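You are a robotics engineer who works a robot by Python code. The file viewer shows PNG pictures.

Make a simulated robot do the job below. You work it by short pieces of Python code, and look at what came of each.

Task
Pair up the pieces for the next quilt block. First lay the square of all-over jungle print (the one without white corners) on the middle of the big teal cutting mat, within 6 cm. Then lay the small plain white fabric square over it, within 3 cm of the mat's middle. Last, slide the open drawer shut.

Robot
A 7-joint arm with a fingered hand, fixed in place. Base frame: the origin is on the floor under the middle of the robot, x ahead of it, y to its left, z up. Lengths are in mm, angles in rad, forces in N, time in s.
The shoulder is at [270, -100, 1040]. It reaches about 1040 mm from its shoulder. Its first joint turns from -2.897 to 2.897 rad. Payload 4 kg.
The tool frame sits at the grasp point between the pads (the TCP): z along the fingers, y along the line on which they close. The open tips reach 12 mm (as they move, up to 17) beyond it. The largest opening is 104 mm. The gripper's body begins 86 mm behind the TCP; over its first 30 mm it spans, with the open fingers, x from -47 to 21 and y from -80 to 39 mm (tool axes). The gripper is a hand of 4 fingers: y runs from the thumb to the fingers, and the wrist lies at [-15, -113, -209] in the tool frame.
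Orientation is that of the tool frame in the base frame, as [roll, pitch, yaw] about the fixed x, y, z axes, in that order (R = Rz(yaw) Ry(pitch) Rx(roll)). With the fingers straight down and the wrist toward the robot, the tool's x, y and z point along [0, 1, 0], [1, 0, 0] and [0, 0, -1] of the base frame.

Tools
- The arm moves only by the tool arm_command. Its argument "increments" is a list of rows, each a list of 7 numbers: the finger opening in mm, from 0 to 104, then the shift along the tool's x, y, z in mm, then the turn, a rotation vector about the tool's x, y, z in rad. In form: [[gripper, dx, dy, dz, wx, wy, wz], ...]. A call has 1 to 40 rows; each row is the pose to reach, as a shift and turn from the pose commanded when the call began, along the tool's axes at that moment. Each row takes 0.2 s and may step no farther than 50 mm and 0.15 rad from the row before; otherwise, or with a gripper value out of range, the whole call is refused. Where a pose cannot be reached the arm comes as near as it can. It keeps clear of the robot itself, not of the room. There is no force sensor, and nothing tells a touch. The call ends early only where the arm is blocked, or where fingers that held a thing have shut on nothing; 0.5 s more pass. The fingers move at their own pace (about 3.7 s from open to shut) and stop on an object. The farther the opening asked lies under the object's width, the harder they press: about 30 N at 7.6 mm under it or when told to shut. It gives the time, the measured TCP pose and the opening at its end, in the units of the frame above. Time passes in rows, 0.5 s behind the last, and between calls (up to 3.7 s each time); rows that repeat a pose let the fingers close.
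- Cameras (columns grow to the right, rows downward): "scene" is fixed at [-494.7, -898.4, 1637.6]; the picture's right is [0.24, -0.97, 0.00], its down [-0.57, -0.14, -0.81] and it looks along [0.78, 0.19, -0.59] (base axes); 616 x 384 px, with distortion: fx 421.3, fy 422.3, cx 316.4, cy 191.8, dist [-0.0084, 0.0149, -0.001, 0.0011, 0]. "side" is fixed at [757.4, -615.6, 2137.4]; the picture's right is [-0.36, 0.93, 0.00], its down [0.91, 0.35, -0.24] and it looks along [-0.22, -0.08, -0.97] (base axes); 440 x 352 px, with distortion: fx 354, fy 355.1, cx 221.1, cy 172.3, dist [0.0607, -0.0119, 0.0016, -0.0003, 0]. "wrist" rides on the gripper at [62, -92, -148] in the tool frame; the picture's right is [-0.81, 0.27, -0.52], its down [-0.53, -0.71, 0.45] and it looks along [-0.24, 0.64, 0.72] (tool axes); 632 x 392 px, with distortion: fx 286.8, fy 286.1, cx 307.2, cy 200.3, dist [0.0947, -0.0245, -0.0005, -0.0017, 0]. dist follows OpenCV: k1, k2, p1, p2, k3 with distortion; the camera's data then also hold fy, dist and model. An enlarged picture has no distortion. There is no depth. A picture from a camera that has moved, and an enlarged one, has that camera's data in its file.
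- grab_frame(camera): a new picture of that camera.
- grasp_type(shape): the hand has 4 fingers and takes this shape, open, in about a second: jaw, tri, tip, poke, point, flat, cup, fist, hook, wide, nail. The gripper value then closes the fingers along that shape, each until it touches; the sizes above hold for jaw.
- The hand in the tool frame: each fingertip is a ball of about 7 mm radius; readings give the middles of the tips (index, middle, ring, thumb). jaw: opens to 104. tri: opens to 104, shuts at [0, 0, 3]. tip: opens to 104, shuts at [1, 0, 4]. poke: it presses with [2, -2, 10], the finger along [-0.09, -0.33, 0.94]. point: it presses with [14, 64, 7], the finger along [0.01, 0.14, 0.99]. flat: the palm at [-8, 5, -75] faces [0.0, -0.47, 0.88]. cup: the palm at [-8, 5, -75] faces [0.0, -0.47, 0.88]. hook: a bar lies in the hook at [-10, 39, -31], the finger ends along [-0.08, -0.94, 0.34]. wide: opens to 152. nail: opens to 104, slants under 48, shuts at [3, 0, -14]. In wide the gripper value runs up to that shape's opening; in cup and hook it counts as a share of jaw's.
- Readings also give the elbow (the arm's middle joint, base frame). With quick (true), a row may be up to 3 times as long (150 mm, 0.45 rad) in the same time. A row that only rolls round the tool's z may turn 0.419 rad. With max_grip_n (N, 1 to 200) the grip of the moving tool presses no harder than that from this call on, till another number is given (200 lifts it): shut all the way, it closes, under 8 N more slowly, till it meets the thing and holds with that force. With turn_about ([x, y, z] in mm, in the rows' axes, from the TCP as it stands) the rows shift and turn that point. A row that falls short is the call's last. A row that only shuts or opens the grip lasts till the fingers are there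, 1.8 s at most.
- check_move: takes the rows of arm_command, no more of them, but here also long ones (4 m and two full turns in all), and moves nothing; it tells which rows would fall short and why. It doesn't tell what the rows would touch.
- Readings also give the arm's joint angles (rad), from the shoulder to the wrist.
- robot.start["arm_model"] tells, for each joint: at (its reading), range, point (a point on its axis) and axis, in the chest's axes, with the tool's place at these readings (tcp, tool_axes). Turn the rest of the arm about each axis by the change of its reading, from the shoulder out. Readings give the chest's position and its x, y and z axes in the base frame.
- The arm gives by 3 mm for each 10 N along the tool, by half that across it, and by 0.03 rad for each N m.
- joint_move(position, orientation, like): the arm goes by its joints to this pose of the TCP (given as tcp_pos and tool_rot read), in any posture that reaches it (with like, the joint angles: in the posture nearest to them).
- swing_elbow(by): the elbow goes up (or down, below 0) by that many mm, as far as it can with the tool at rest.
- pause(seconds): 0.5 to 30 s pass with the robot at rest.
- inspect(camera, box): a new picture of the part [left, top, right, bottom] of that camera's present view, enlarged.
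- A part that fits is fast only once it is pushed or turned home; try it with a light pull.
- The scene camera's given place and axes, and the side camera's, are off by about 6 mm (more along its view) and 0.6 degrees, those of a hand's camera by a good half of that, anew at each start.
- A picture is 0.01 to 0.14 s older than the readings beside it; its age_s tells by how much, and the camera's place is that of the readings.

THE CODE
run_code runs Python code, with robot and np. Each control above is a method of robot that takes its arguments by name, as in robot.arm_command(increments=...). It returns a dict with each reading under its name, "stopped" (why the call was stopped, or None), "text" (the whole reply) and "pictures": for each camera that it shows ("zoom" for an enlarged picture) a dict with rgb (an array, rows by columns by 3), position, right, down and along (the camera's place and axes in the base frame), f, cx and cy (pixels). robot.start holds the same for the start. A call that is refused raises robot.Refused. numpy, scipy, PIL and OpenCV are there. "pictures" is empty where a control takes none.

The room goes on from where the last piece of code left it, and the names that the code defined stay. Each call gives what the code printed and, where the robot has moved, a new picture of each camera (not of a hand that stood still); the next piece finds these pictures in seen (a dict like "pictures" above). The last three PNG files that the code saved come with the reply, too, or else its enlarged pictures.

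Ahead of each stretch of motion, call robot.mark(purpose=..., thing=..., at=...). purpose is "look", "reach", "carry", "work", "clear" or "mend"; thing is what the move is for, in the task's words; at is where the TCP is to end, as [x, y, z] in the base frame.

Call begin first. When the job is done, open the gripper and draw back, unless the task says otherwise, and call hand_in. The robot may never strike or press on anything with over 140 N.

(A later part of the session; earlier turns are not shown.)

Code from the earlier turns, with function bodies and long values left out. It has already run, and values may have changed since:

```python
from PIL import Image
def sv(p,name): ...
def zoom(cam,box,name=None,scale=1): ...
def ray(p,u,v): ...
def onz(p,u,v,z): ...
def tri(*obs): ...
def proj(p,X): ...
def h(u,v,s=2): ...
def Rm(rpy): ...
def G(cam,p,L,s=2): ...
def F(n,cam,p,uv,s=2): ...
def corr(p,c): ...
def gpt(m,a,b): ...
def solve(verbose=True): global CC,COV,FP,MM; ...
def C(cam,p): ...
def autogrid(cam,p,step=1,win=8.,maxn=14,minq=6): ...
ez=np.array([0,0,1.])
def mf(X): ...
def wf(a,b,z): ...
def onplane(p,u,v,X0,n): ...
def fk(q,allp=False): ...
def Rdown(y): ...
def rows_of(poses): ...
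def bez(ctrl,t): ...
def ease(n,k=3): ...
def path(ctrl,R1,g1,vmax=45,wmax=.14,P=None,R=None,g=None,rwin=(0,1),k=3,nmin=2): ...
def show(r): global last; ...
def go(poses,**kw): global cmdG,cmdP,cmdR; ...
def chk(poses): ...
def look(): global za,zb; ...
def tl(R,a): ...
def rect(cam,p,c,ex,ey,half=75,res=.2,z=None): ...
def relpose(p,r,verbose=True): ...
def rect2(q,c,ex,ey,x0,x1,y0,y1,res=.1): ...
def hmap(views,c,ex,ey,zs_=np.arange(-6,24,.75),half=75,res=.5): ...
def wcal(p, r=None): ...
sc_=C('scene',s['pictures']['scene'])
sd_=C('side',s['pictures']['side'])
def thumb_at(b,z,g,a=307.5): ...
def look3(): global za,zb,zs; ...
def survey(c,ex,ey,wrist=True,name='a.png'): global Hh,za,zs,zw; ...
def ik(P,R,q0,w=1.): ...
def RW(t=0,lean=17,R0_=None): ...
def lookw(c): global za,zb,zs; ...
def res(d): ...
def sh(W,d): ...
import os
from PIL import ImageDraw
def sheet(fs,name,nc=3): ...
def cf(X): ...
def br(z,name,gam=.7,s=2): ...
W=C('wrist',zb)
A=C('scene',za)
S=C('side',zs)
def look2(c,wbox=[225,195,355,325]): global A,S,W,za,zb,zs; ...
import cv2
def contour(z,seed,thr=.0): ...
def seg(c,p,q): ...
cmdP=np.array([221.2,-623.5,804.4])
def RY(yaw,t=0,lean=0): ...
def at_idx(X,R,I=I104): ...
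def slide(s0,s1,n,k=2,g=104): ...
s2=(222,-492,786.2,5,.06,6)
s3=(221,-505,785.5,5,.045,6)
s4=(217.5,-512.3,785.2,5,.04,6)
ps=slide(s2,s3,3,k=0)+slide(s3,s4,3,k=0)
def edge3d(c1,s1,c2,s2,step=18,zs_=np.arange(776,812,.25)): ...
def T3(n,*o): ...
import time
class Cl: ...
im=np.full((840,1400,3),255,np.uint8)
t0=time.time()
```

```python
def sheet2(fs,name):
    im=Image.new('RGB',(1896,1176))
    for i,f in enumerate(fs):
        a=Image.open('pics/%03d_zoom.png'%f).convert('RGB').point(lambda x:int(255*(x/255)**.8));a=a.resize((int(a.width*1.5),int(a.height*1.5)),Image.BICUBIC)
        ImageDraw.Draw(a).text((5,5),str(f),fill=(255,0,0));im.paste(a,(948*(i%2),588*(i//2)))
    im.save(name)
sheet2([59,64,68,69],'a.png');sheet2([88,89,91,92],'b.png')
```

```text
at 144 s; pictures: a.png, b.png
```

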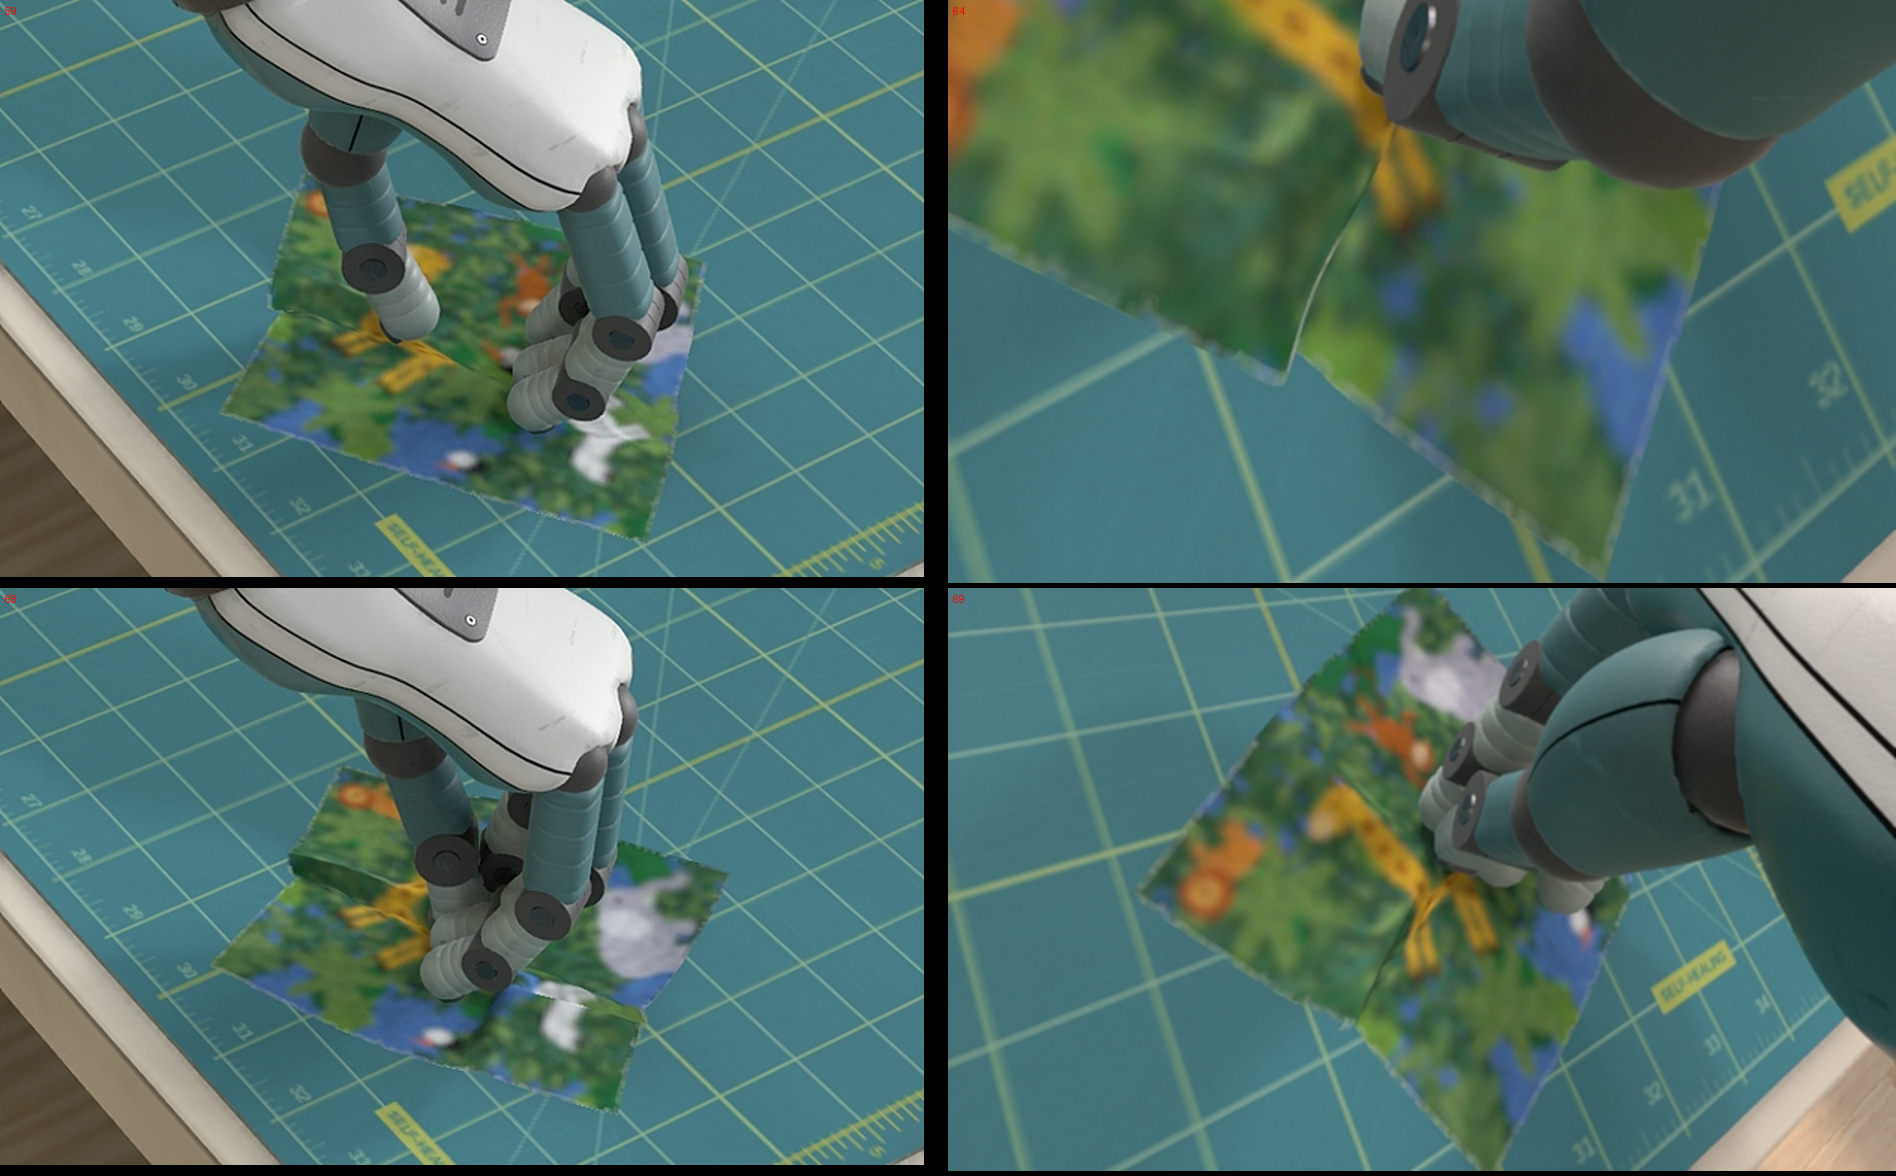

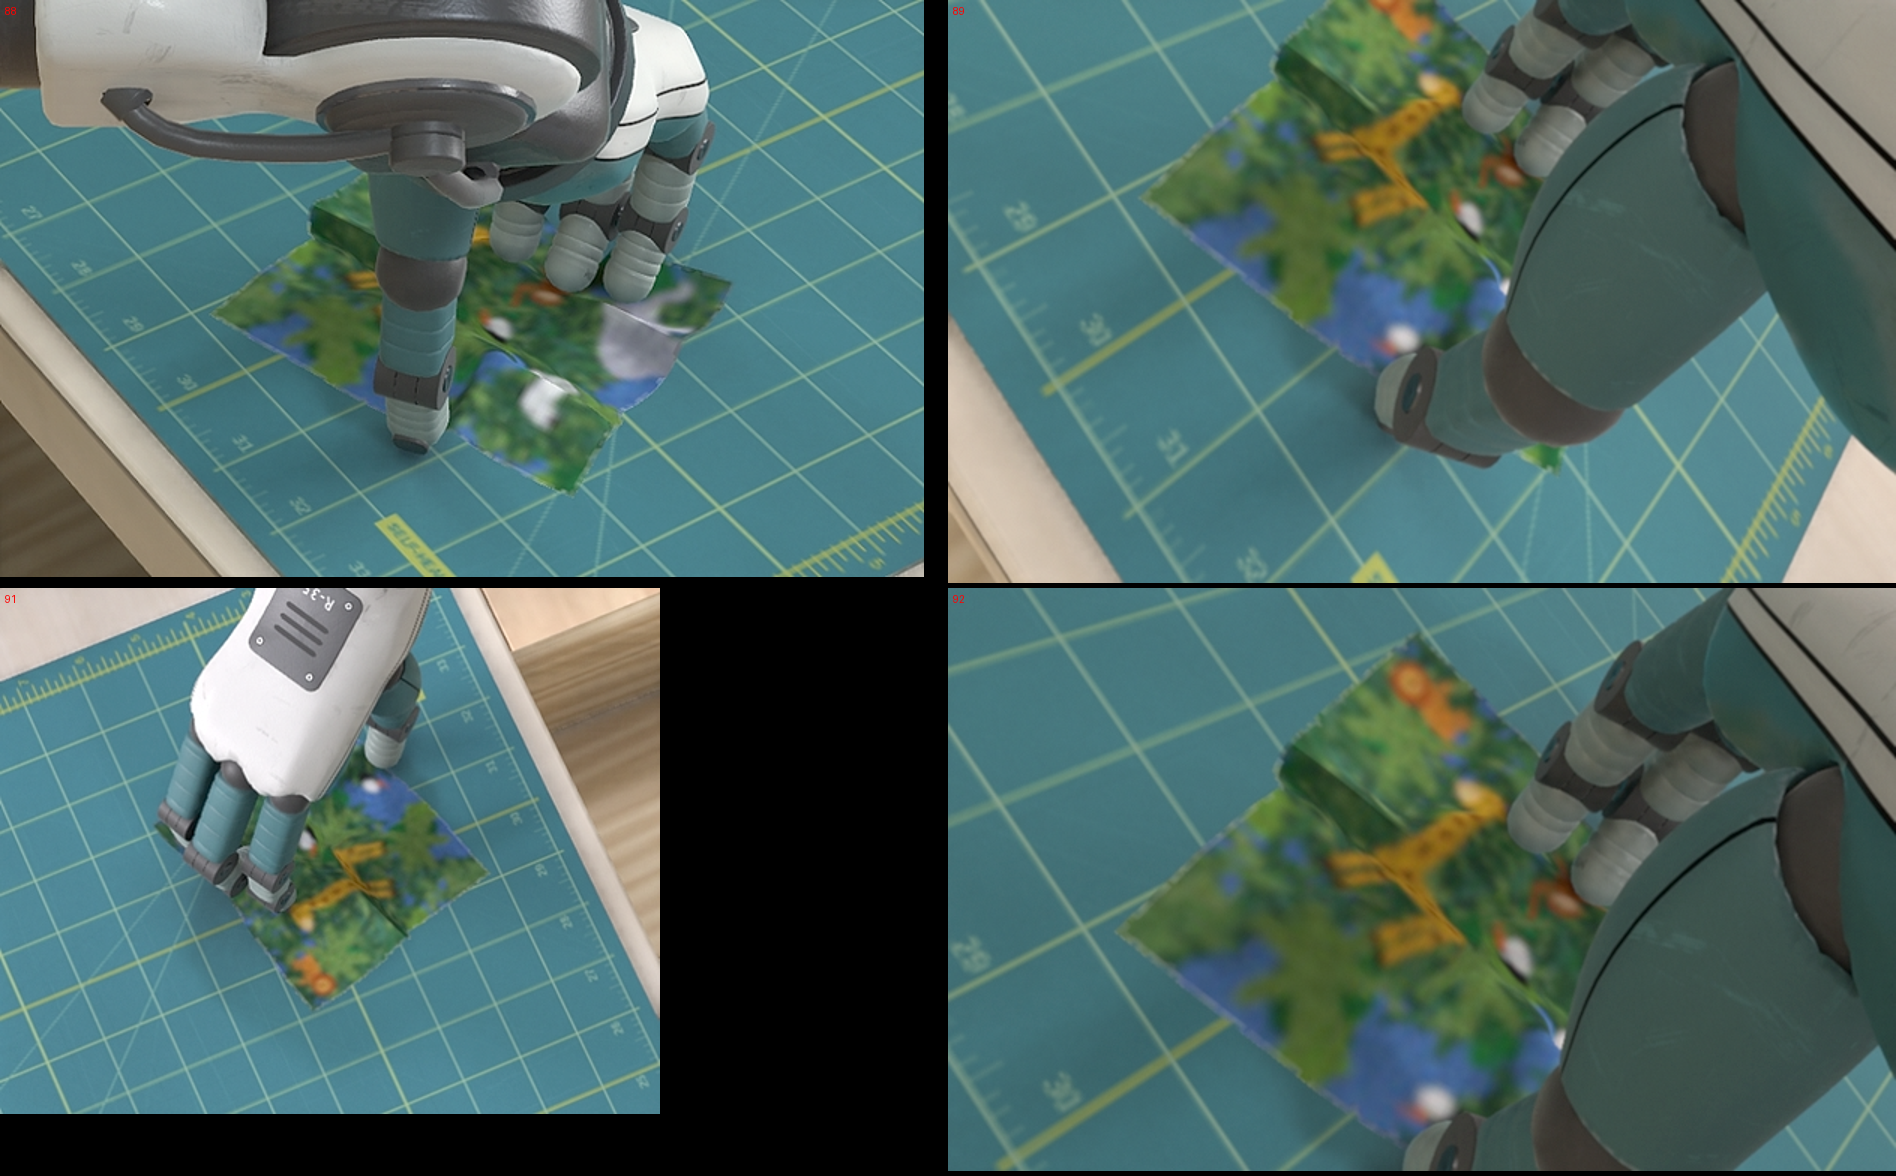

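```python
def avgz(cam,box,n=4):
    acc=[]
    for i in range(n):
        z=zoom(cam,box);acc.append(np.asarray(z['rgb']).astype(float))
    return z,np.mean(acc,0)
def enh(a,name,k=6):
    g=a.mean(2).astype(np.float32);hp=cv2.GaussianBlur(g,(0,0),.7)-cv2.GaussianBlur(g,(0,0),8)
    o=np.clip(a/np.percentile(a,99)*190+hp[...,None]*k,0,255).astype(np.uint8)
    Image.fromarray(o).resize((o.shape[1]*2,o.shape[0]*2),Image.BICUBIC).save(name)
z,a=avgz('wrist',[280,190,345,260]);enh(a,'c.png')
a=np.asarray(Image.open('pics/'+[f for f in sorted(os.listdir('pics')) if f.endswith('zoom.png')][-16]).convert('RGB')).astype(float);enh(a,'a.png')
```

```text
at 147 s; pictures: c.png, a.png
```

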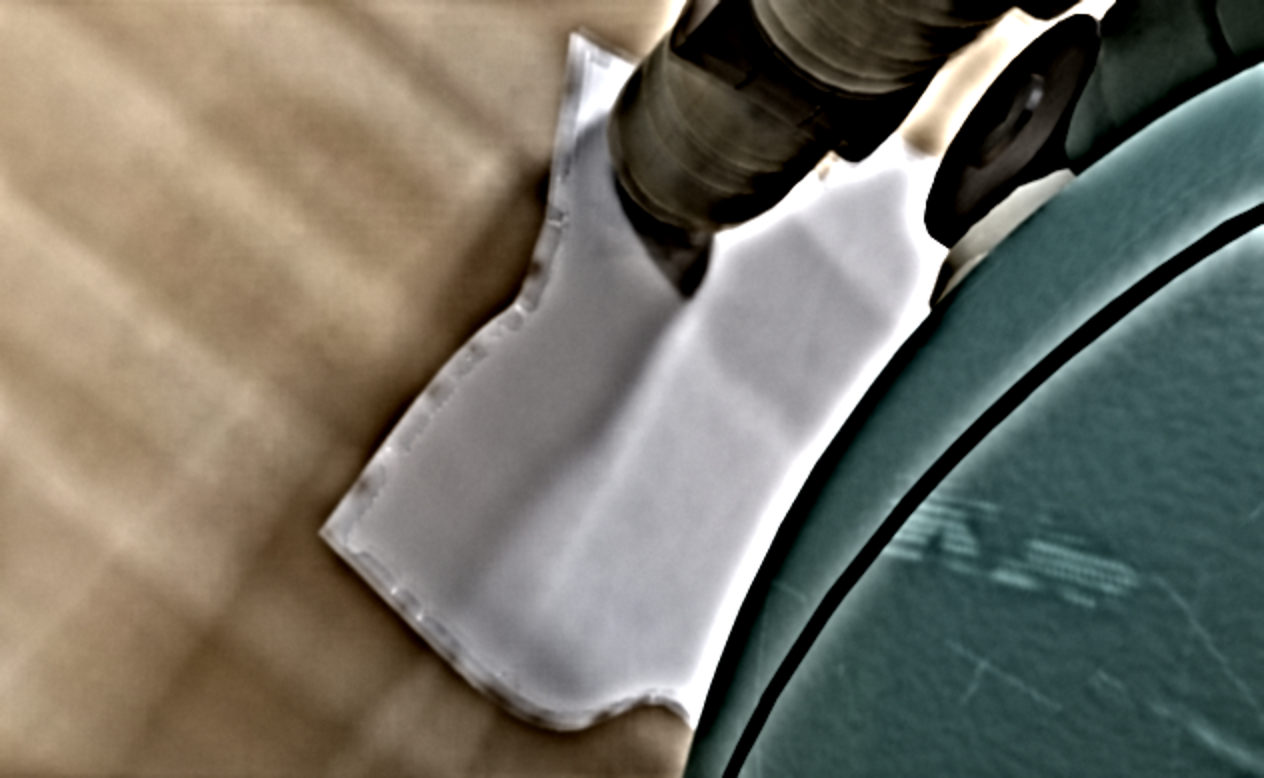

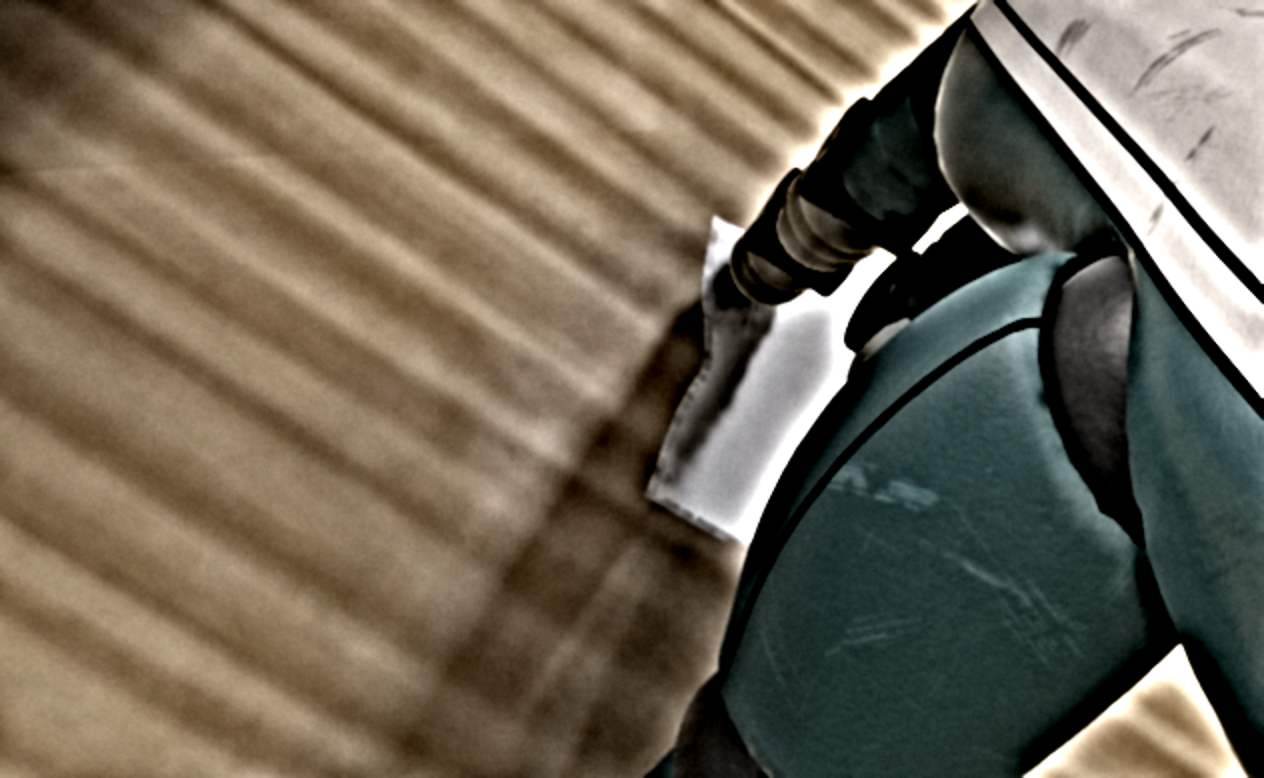

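```python
c=wf(240,-480,782);u,v=proj(sc_,c)[0];u2,v2=proj(sd_,c)[0]
z1,a1=avgz('scene',[u-28,v-18,u+28,v+17],2);z2,a2_=avgz('side',[u2-20,v2-16,u2+20,v2+16],2)
A1=C('scene',z1);S1=C('side',z2)
aa,bb=np.meshgrid(np.arange(225,275,.4),np.arange(-490,-455,.8))
def rect(cam,img,z):
    X=np.array([wf(a,b,z) for a,b in zip(aa.ravel(),bb.ravel())]);p=proj(cam,X).astype(np.float32)
    g=cv2.remap(np.log(img.mean(2)).astype(np.float32),p[:,0].reshape(aa.shape),p[:,1].reshape(aa.shape),cv2.INTER_LINEAR,borderMode=cv2.BORDER_REPLICATE)
    g=g-cv2.GaussianBlur(g,(0,0),12);return (g-g.mean())/g.std()
for z in np.arange(779,784.1,.5): print(z,round(float((rect(A1,a1,z)*rect(S1,a2_,z)).mean()),3))
```

```text
779.0 0.257
779.5 0.471
780.0 0.669
780.5 0.83
781.0 0.936
781.5 0.973
782.0 0.935
782.5 0.826
783.0 0.662
783.5 0.463
784.0 0.246
at 150 s; pictures: 339_zoom.png, 340_zoom.png, 341_zoom.png
```

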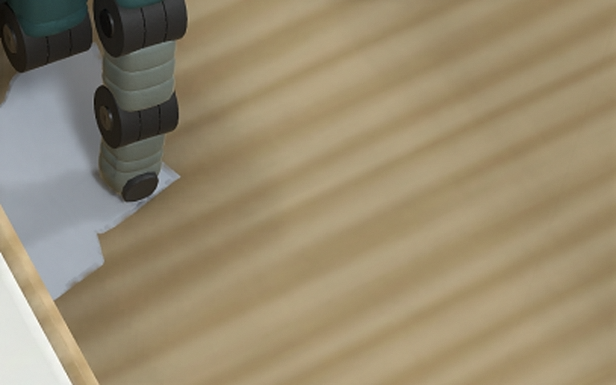

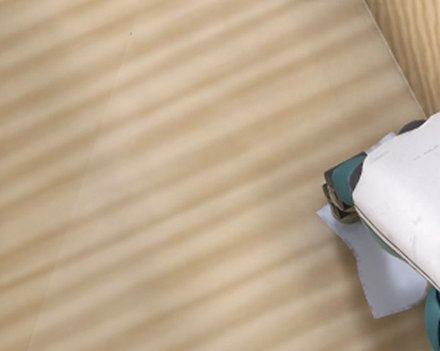

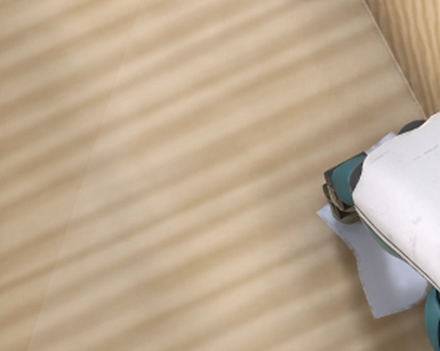

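```python
s5=(352,-512,785.0,-10,.06,4)
ps=slide(s4,s5,1,k=0);ps=ps+ps
robot.mark(purpose='mend',thing='small plain white fabric square',at=ps[-1][0].tolist())
print(np.round(rows_of(ps)[0],2),mf(ps[-1][0]));chk(ps);go(ps,quick=True)
look2(wf(325,-510,790),[215,140,375,300])
```

```text
[104.     2.71 136.01  -6.73   0.04   0.05   0.26] [ 295.2 -501.8  791.5]
2 every row is in reach
fingertips at the last pose, as now bent (base frame): [[39.0, -675.0, 785.0], [76.0, -640.0, 840.0], [69.0, -626.0, 849.0], [128.0, -611.0, 795.0]]
time_s: 152.0
tcp_pos: [80.0, -650.2, 796.0]
tool_rot: [-3.097, 0.062, -0.959]
finger_gap: 61.8
shape: tip
fingertips: [[0.8, 32.4, 5.7], [-8.4, -3.7, -46.8], [-25.0, -7.1, -55.0], [0.0, -60.6, 1.0]]
joint angles: [-0.658, -0.979, -2.206, 2.002, -1.834, 1.075, 2.075]
elbow: [2.1, -349.0, 1256.3]
joints allow a turn about the tool's z of: [1.745, -1.047]
chest position: [270.4, -0.5, 1038.6]
chest axes: [[1.0, 0.0, -0.001], [0.0, 1.0, 0.0008], [0.001, -0.0008, 1.0]]
stopped None cmd [  78.7 -644.7  791.5] err [ 1.3 -5.5  4.5] rot err [-0.016  0.008 -0.   ]
tips world [[53.9, -668.9, 788.8], [78.2, -644.8, 843.3], [71.4, -629.9, 852.7], [129.7, -615.5, 797.7]]
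at 154 s; pictures: scene, wrist, side, a.png, b.png, c.png
```

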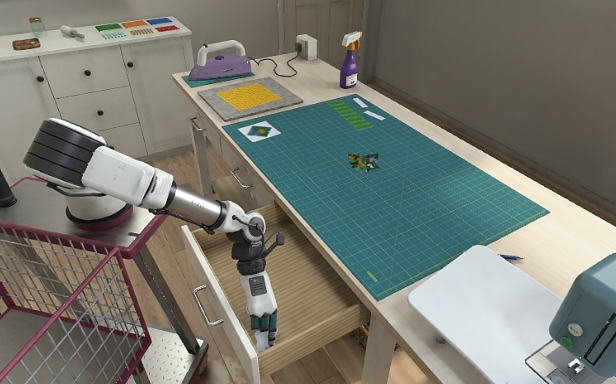

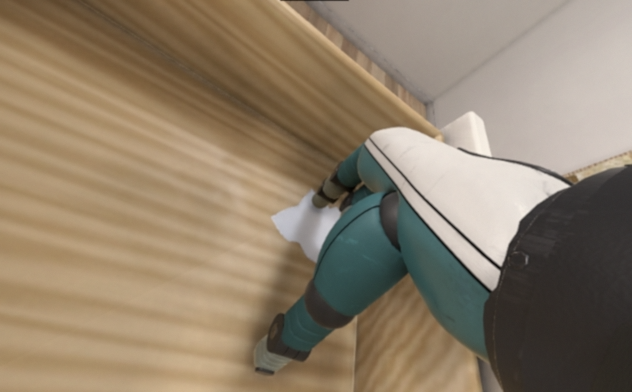

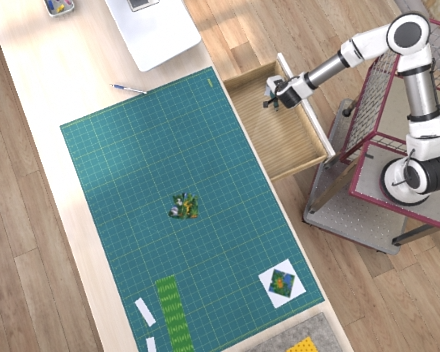

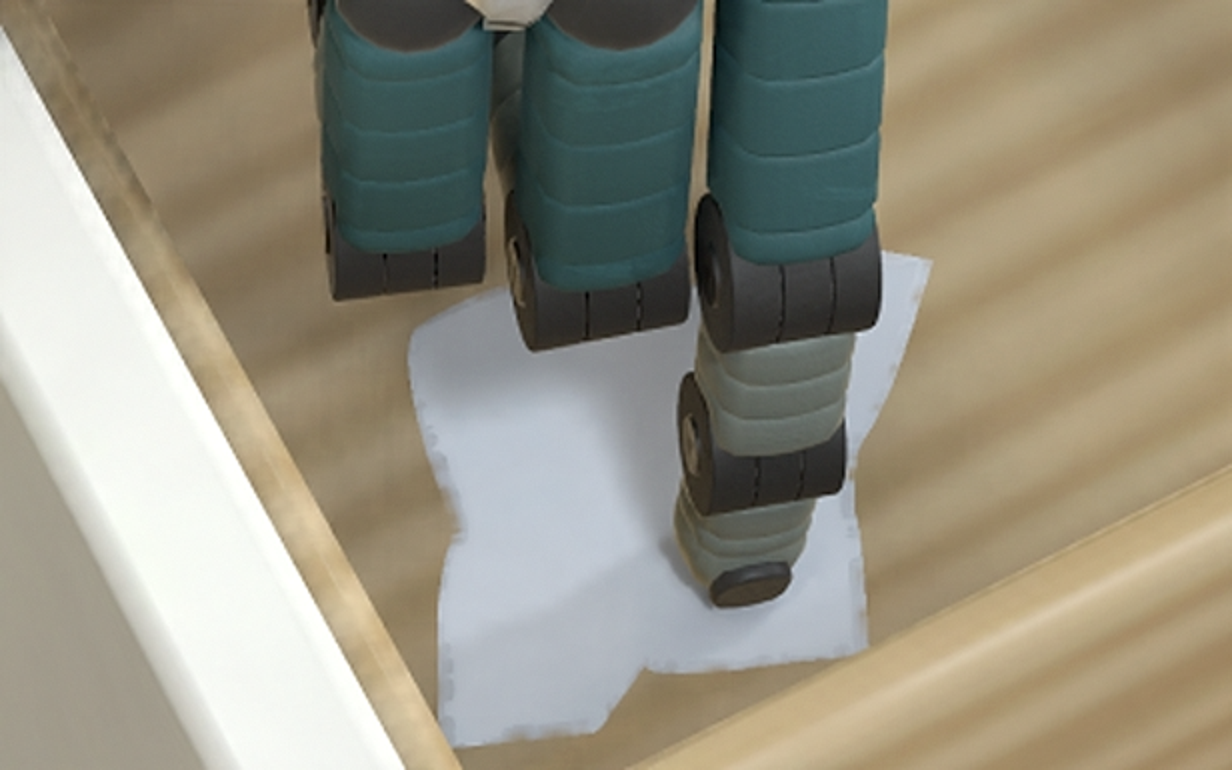

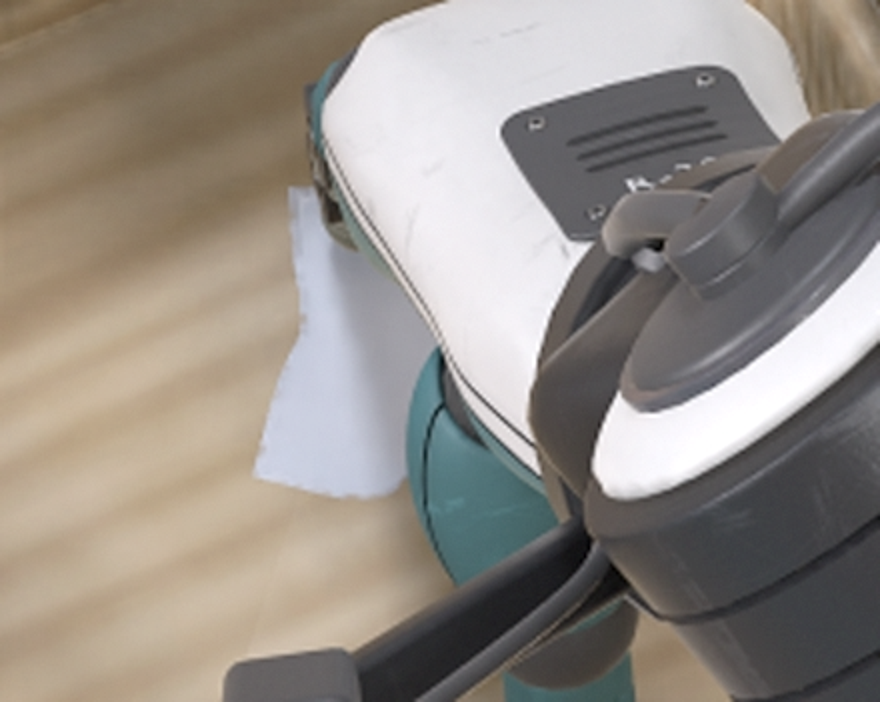

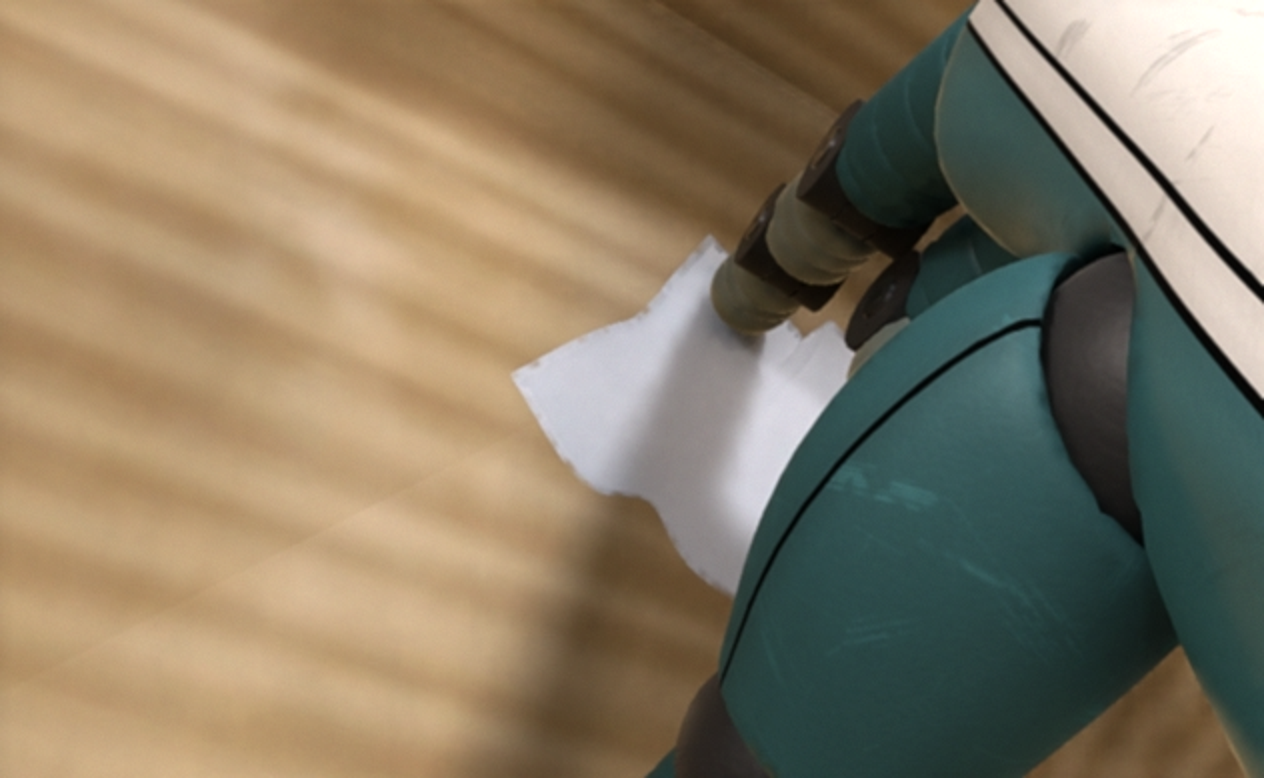

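```python
s6=(275,-470,786.3,-10,.06,0)
ps=slide(s5,s6,6,k=2);Pe=ps[-1][0];Re=ps[-1][1]
ps+=[(Pe+ez*z,Re,104) for z in (5,12,16)]
robot.mark(purpose='mend',thing='small plain white fabric square',at=ps[-1][0].tolist())
go(ps)
look2(wf(255,-475,785),[215,140,375,300])
```

```text
time_s: 157.4
tcp_pos: [162.1, -619.9, 807.9]
tool_rot: [-3.08, -0.002, -0.959]
finger_gap: 92.7
shape: tip
fingertips: [[0.9, 58.7, 2.0], [-8.4, -3.7, -46.8], [-25.0, -7.1, -55.0], [0.0, -60.6, 1.0]]
joint angles: [-0.702, -0.948, -2.121, 2.161, -1.834, 1.136, 2.285]
elbow: [17.5, -358.3, 1271.5]
joints allow a turn about the tool's z of: [1.571, -2.443]
chest position: [270.3, -1.7, 1038.8]
chest axes: [[1.0, 0.0001, -0.001], [0.0, 1.0, 0.0021], [0.001, -0.0021, 1.0]]
stopped None cmd [ 162.8 -620.   808.8] err [-0.7  0.1 -0.9] rot err [ 0.002  0.002 -0.004]
tips world [[114.8, -654.2, 802.3], [157.9, -612.5, 854.8], [150.7, -597.2, 863.2], [211.7, -585.1, 810.6]]
at 160 s; pictures: scene, wrist, side, a.png, b.png, c.png
```

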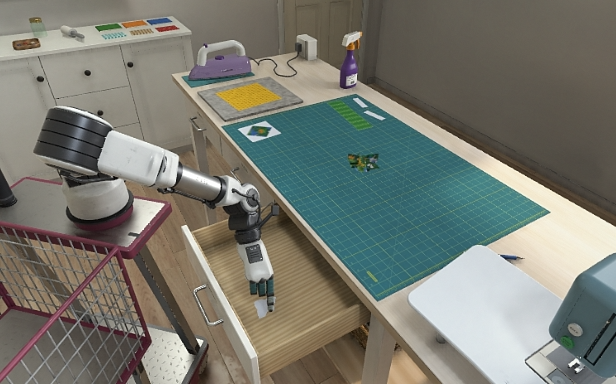

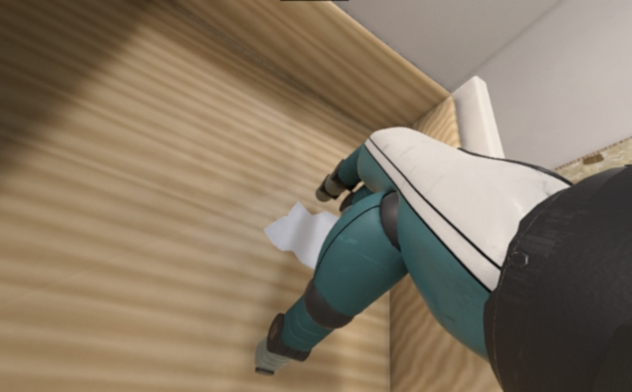

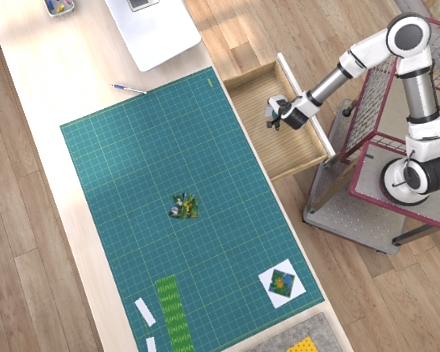

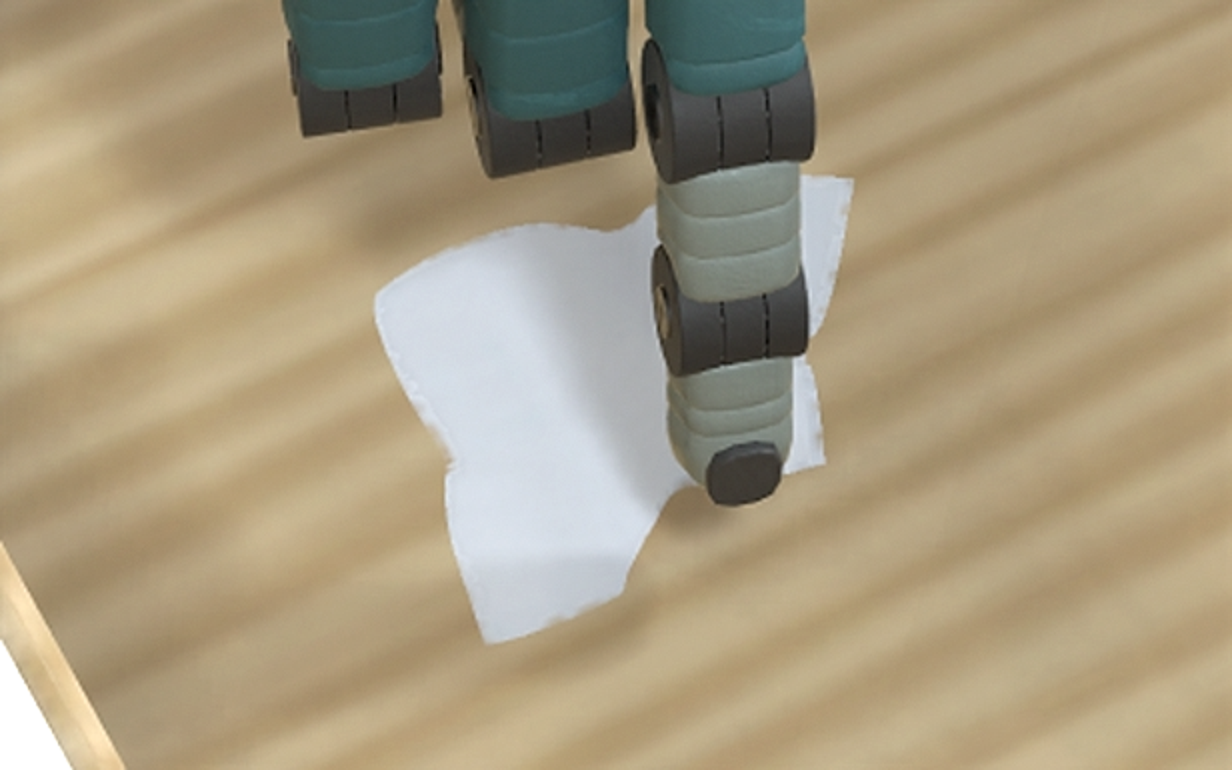

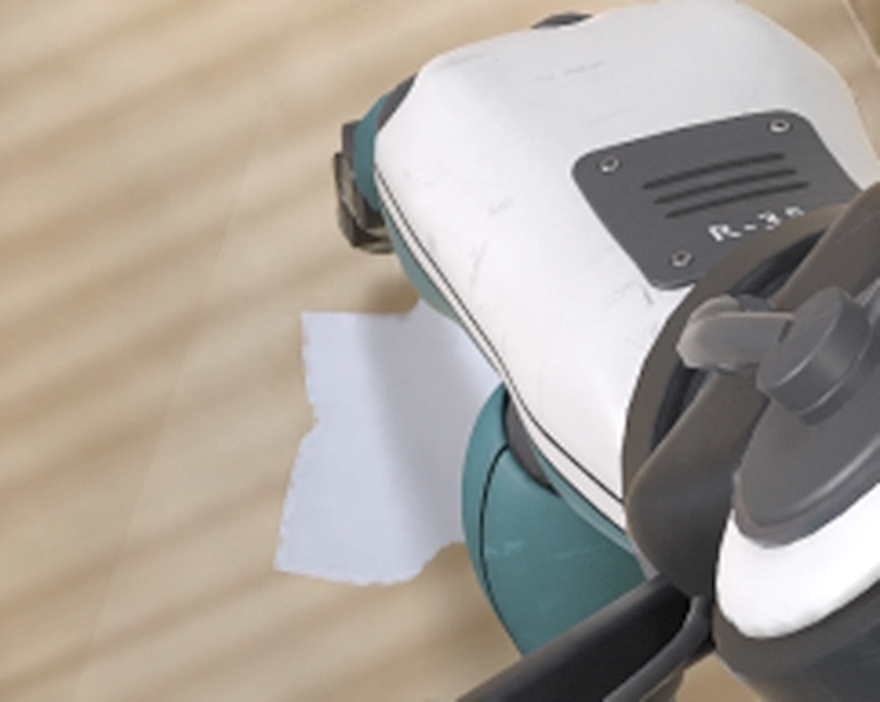

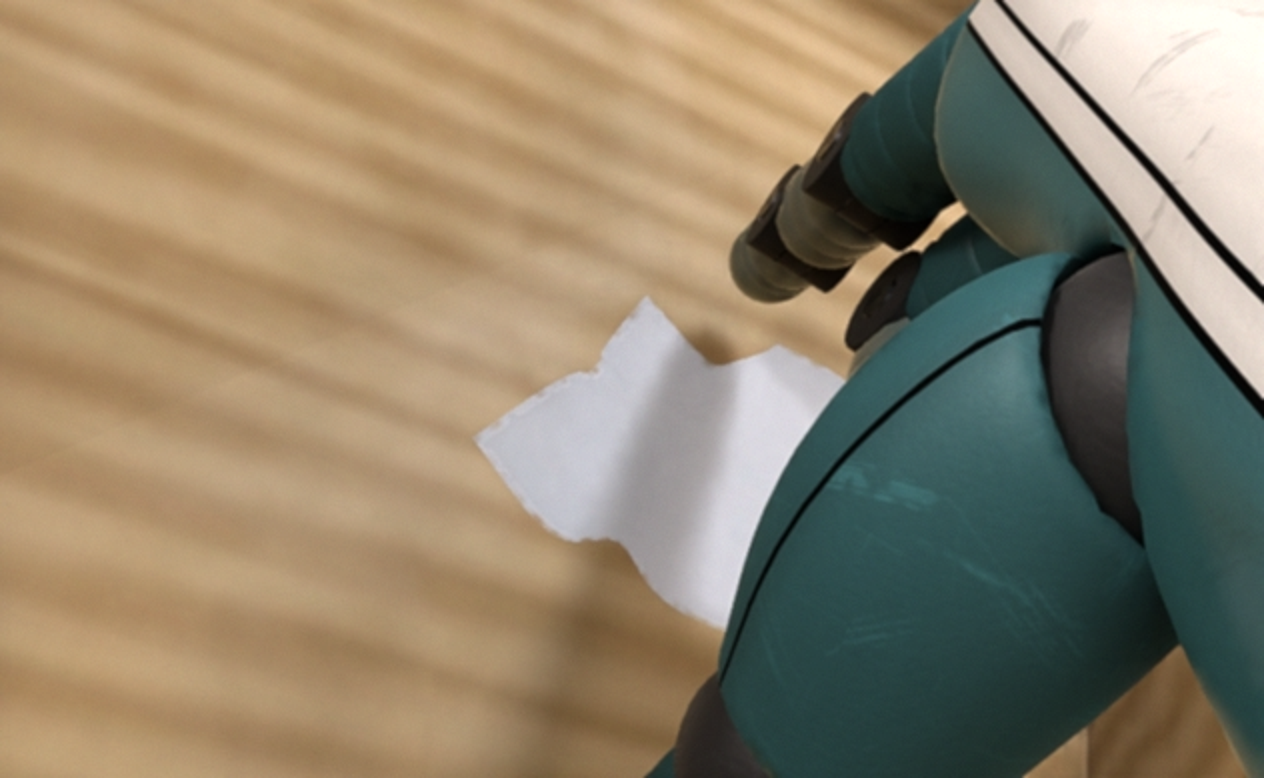

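```python
for n,uv in (('c_top',(825,465)),('c_far',(487,645)),('lobe',(622,592)),('c_bot',(375,297)),('c_left',(853,180)),('notchI',(680,488))): print(n,mf(onz(A,*h(*uv),782.1)))
print('wall foot',mf(onz(S,*h(845,2),781.5)))
robot.mark(purpose='mend',thing='small plain white fabric square',at=cmdP.tolist())
r=robot.grasp_type(shape='nail');cmdG=104;show(r)
```

```text
c_top [ 271.6 -457.9  782.1]
c_far [ 274.4 -501.   782.1]
lobe [ 275.6 -485.1  782.1]
c_bot [ 224.3 -491.6  782.1]
c_left [ 237.  -436.9  782.1]
notchI [ 266.1 -473.3  782.1]
wall foot [ 285.4 -557.3  781.5]
time_s: 161.6
tcp_pos: [162.0, -619.9, 807.8]
tool_rot: [-3.08, -0.002, -0.961]
finger_gap: 93.2
shape: nail
fingertips: [[-0.1, 57.7, 1.9], [-8.4, -3.7, -46.8], [-25.0, -7.1, -55.0], [0.0, -60.6, 1.0]]
joint angles: [-0.702, -0.948, -2.121, 2.161, -1.834, 1.136, 2.286]
elbow: [17.5, -358.3, 1271.5]
chest position: [270.3, -1.7, 1038.8]
chest axes: [[1.0, 0.0, -0.001], [0.0, 1.0, 0.0021], [0.001, -0.0021, 1.0]]
stopped None cmd [ 162.8 -620.   808.8] err [-0.8  0.1 -1. ] rot err [ 0.002  0.002 -0.002]
tips world [[114.8, -652.7, 802.4], [157.8, -612.5, 854.7], [150.7, -597.2, 863.1], [211.6, -585.2, 810.5]]
at 162 s; pictures: scene, wrist, side
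```

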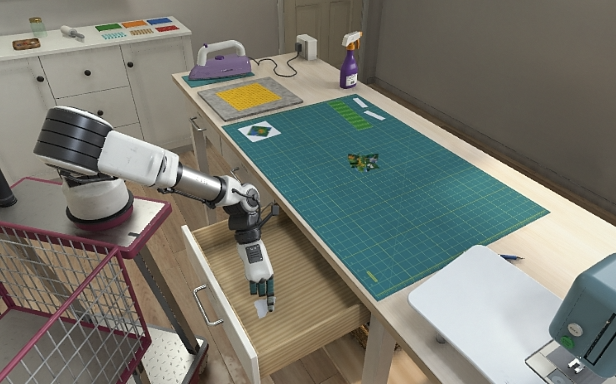

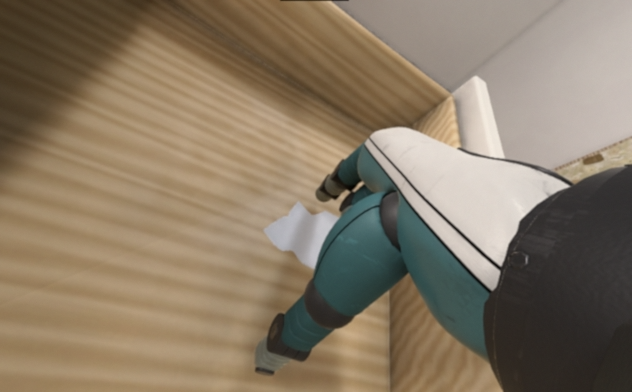

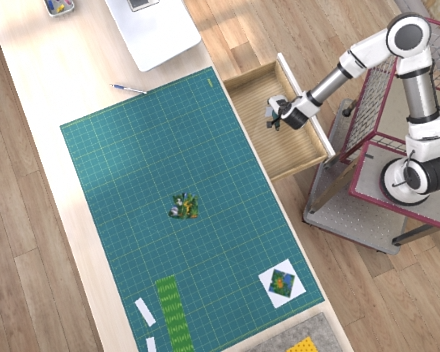

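```python
RN=RY(-19.6);PN=wf(259,-460.6,798)-RN[:,0]*3
robot.mark(purpose='reach',thing='small plain white fabric square',at=PN.tolist())
ps=path([PN+ez*10,PN],RN,28,vmax=3.8,k=2);ps=[(p,R,28) for p,R,g in ps];print(len(ps),[round(float(p[0][2]),1) for p in ps])
go(ps,max_grip_n=8)
look2(wf(259,-462,795),[245,170,375,300])
```

```text
14 [808.7, 808.7, 808.5, 808.3, 808.1, 807.7, 807.3, 806.7, 806.0, 805.1, 803.7, 801.7, 799.4, 798.0]
time_s: 165.7
tcp_pos: [133.7, -648.0, 797.2]
tool_rot: [3.139, 0.0, -1.124]
finger_gap: 27.6
shape: nail
fingertips: [[2.3, 20.7, -12.6], [-8.4, -3.7, -46.8], [-25.0, -7.1, -55.0], [1.6, -22.5, -15.4]]
joint angles: [-0.761, -0.986, -2.187, 2.053, -1.817, 1.211, 2.367]
elbow: [25.8, -377.5, 1255.7]
joints allow a turn about the tool's z of: [1.396, -2.443]
chest position: [270.3, -1.8, 1038.7]
chest axes: [[1.0, 0.0, -0.001], [0.0, 1.0, 0.0022], [0.001, -0.0022, 1.0]]
stopped None cmd [ 132.1 -645.6  798. ] err [ 1.6 -2.4 -0.8] rot err [-0.003  0.    -0.007]
tips world [[116.1, -659.0, 809.9], [133.5, -638.8, 844.0], [129.4, -622.3, 852.2], [154.7, -639.7, 812.5]]
at 166 s; pictures: scene, wrist, side, a.png, b.png, c.png
```

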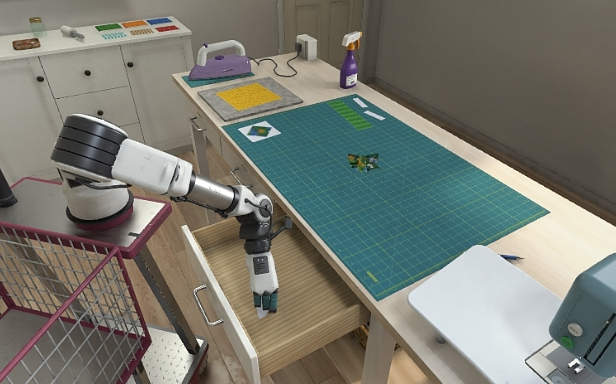

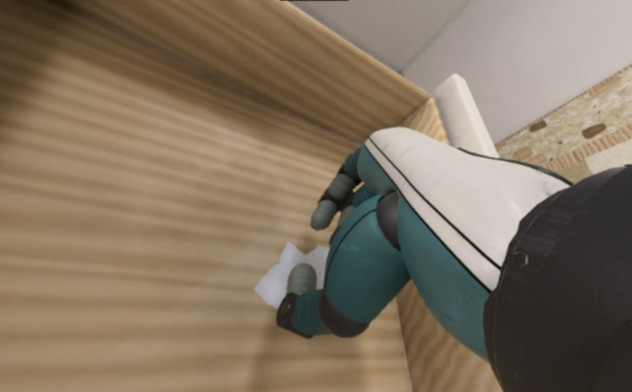

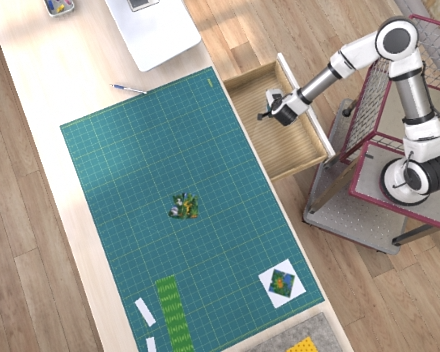

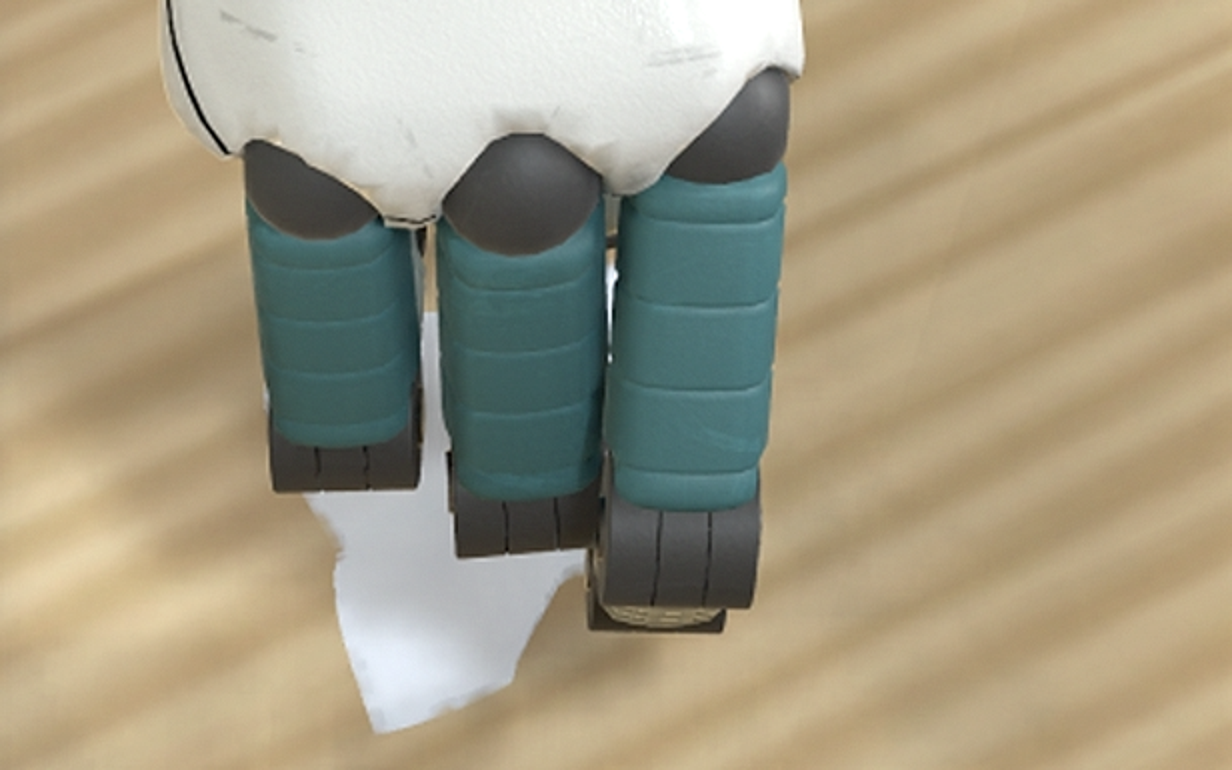

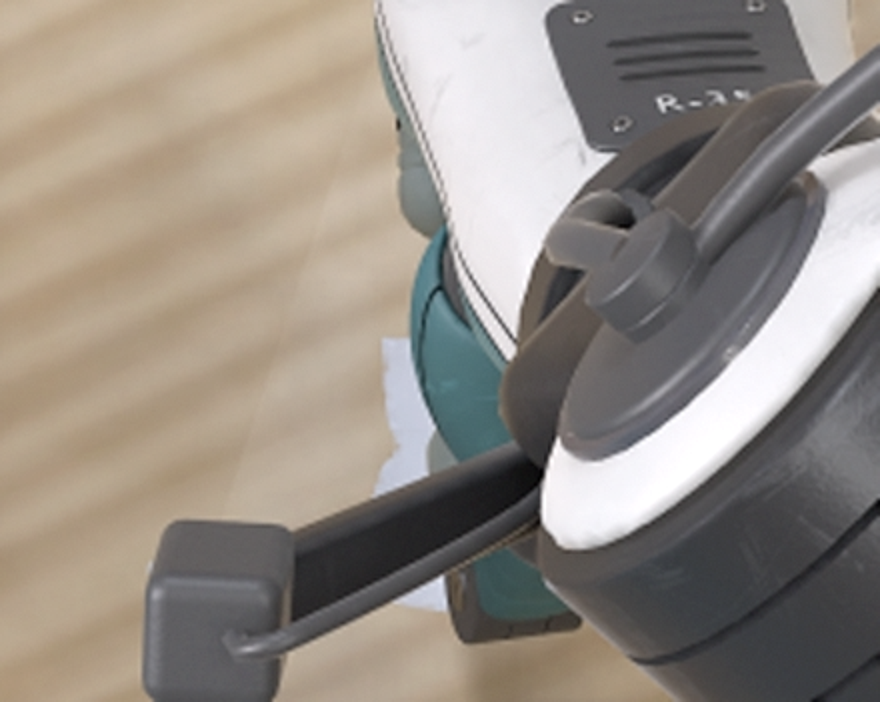

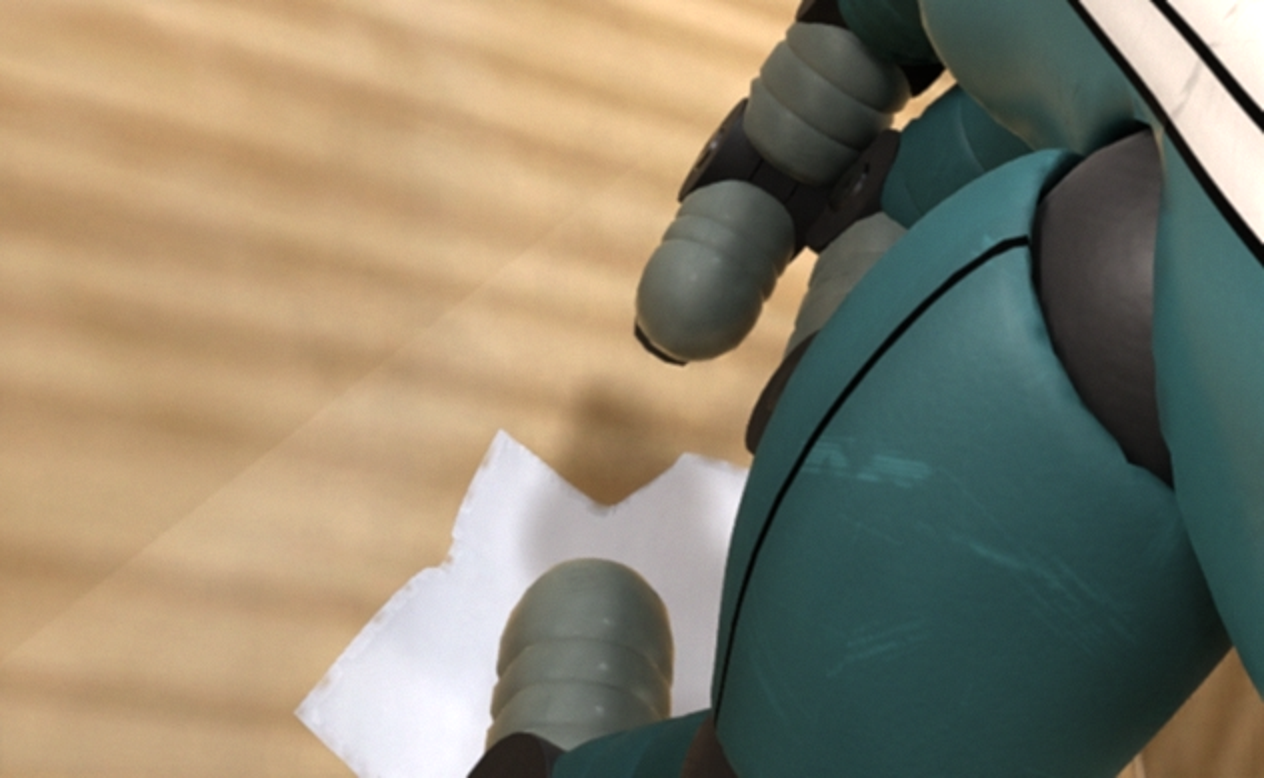

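```python
PN2=PN.copy();PN2[2]=777.3
robot.mark(purpose='reach',thing='small plain white fabric square',at=PN2.tolist())
go(path([PN2],RN,28,vmax=7,k=2),max_grip_n=5)
look2(wf(259,-462,795),[245,170,375,300])
```

```text
time_s: 166.9
tcp_pos: [133.3, -646.8, 776.0]
tool_rot: [3.139, 0.0, -1.124]
finger_gap: 27.6
shape: nail
fingertips: [[2.3, 20.7, -12.6], [-8.4, -3.7, -46.8], [-25.0, -7.1, -55.0], [1.6, -22.5, -15.4]]
joint angles: [-0.775, -1.026, -2.211, 2.049, -1.859, 1.215, 2.398]
elbow: [23.1, -381.6, 1238.8]
joints allow a turn about the tool's z of: [1.396, -2.269]
chest position: [270.3, -1.8, 1038.8]
chest axes: [[1.0, 0.0, -0.001], [0.0, 1.0, 0.0022], [0.001, -0.0022, 1.0]]
stopped None cmd [ 132.1 -645.6  777.3] err [ 1.2 -1.2 -1.3] rot err [-0.003  0.    -0.007]
tips world [[115.7, -657.8, 788.7], [133.1, -637.6, 822.8], [129.0, -621.1, 831.0], [154.3, -638.5, 791.3]]
at 167 s; pictures: scene, wrist, side, a.png, b.png, c.png
```

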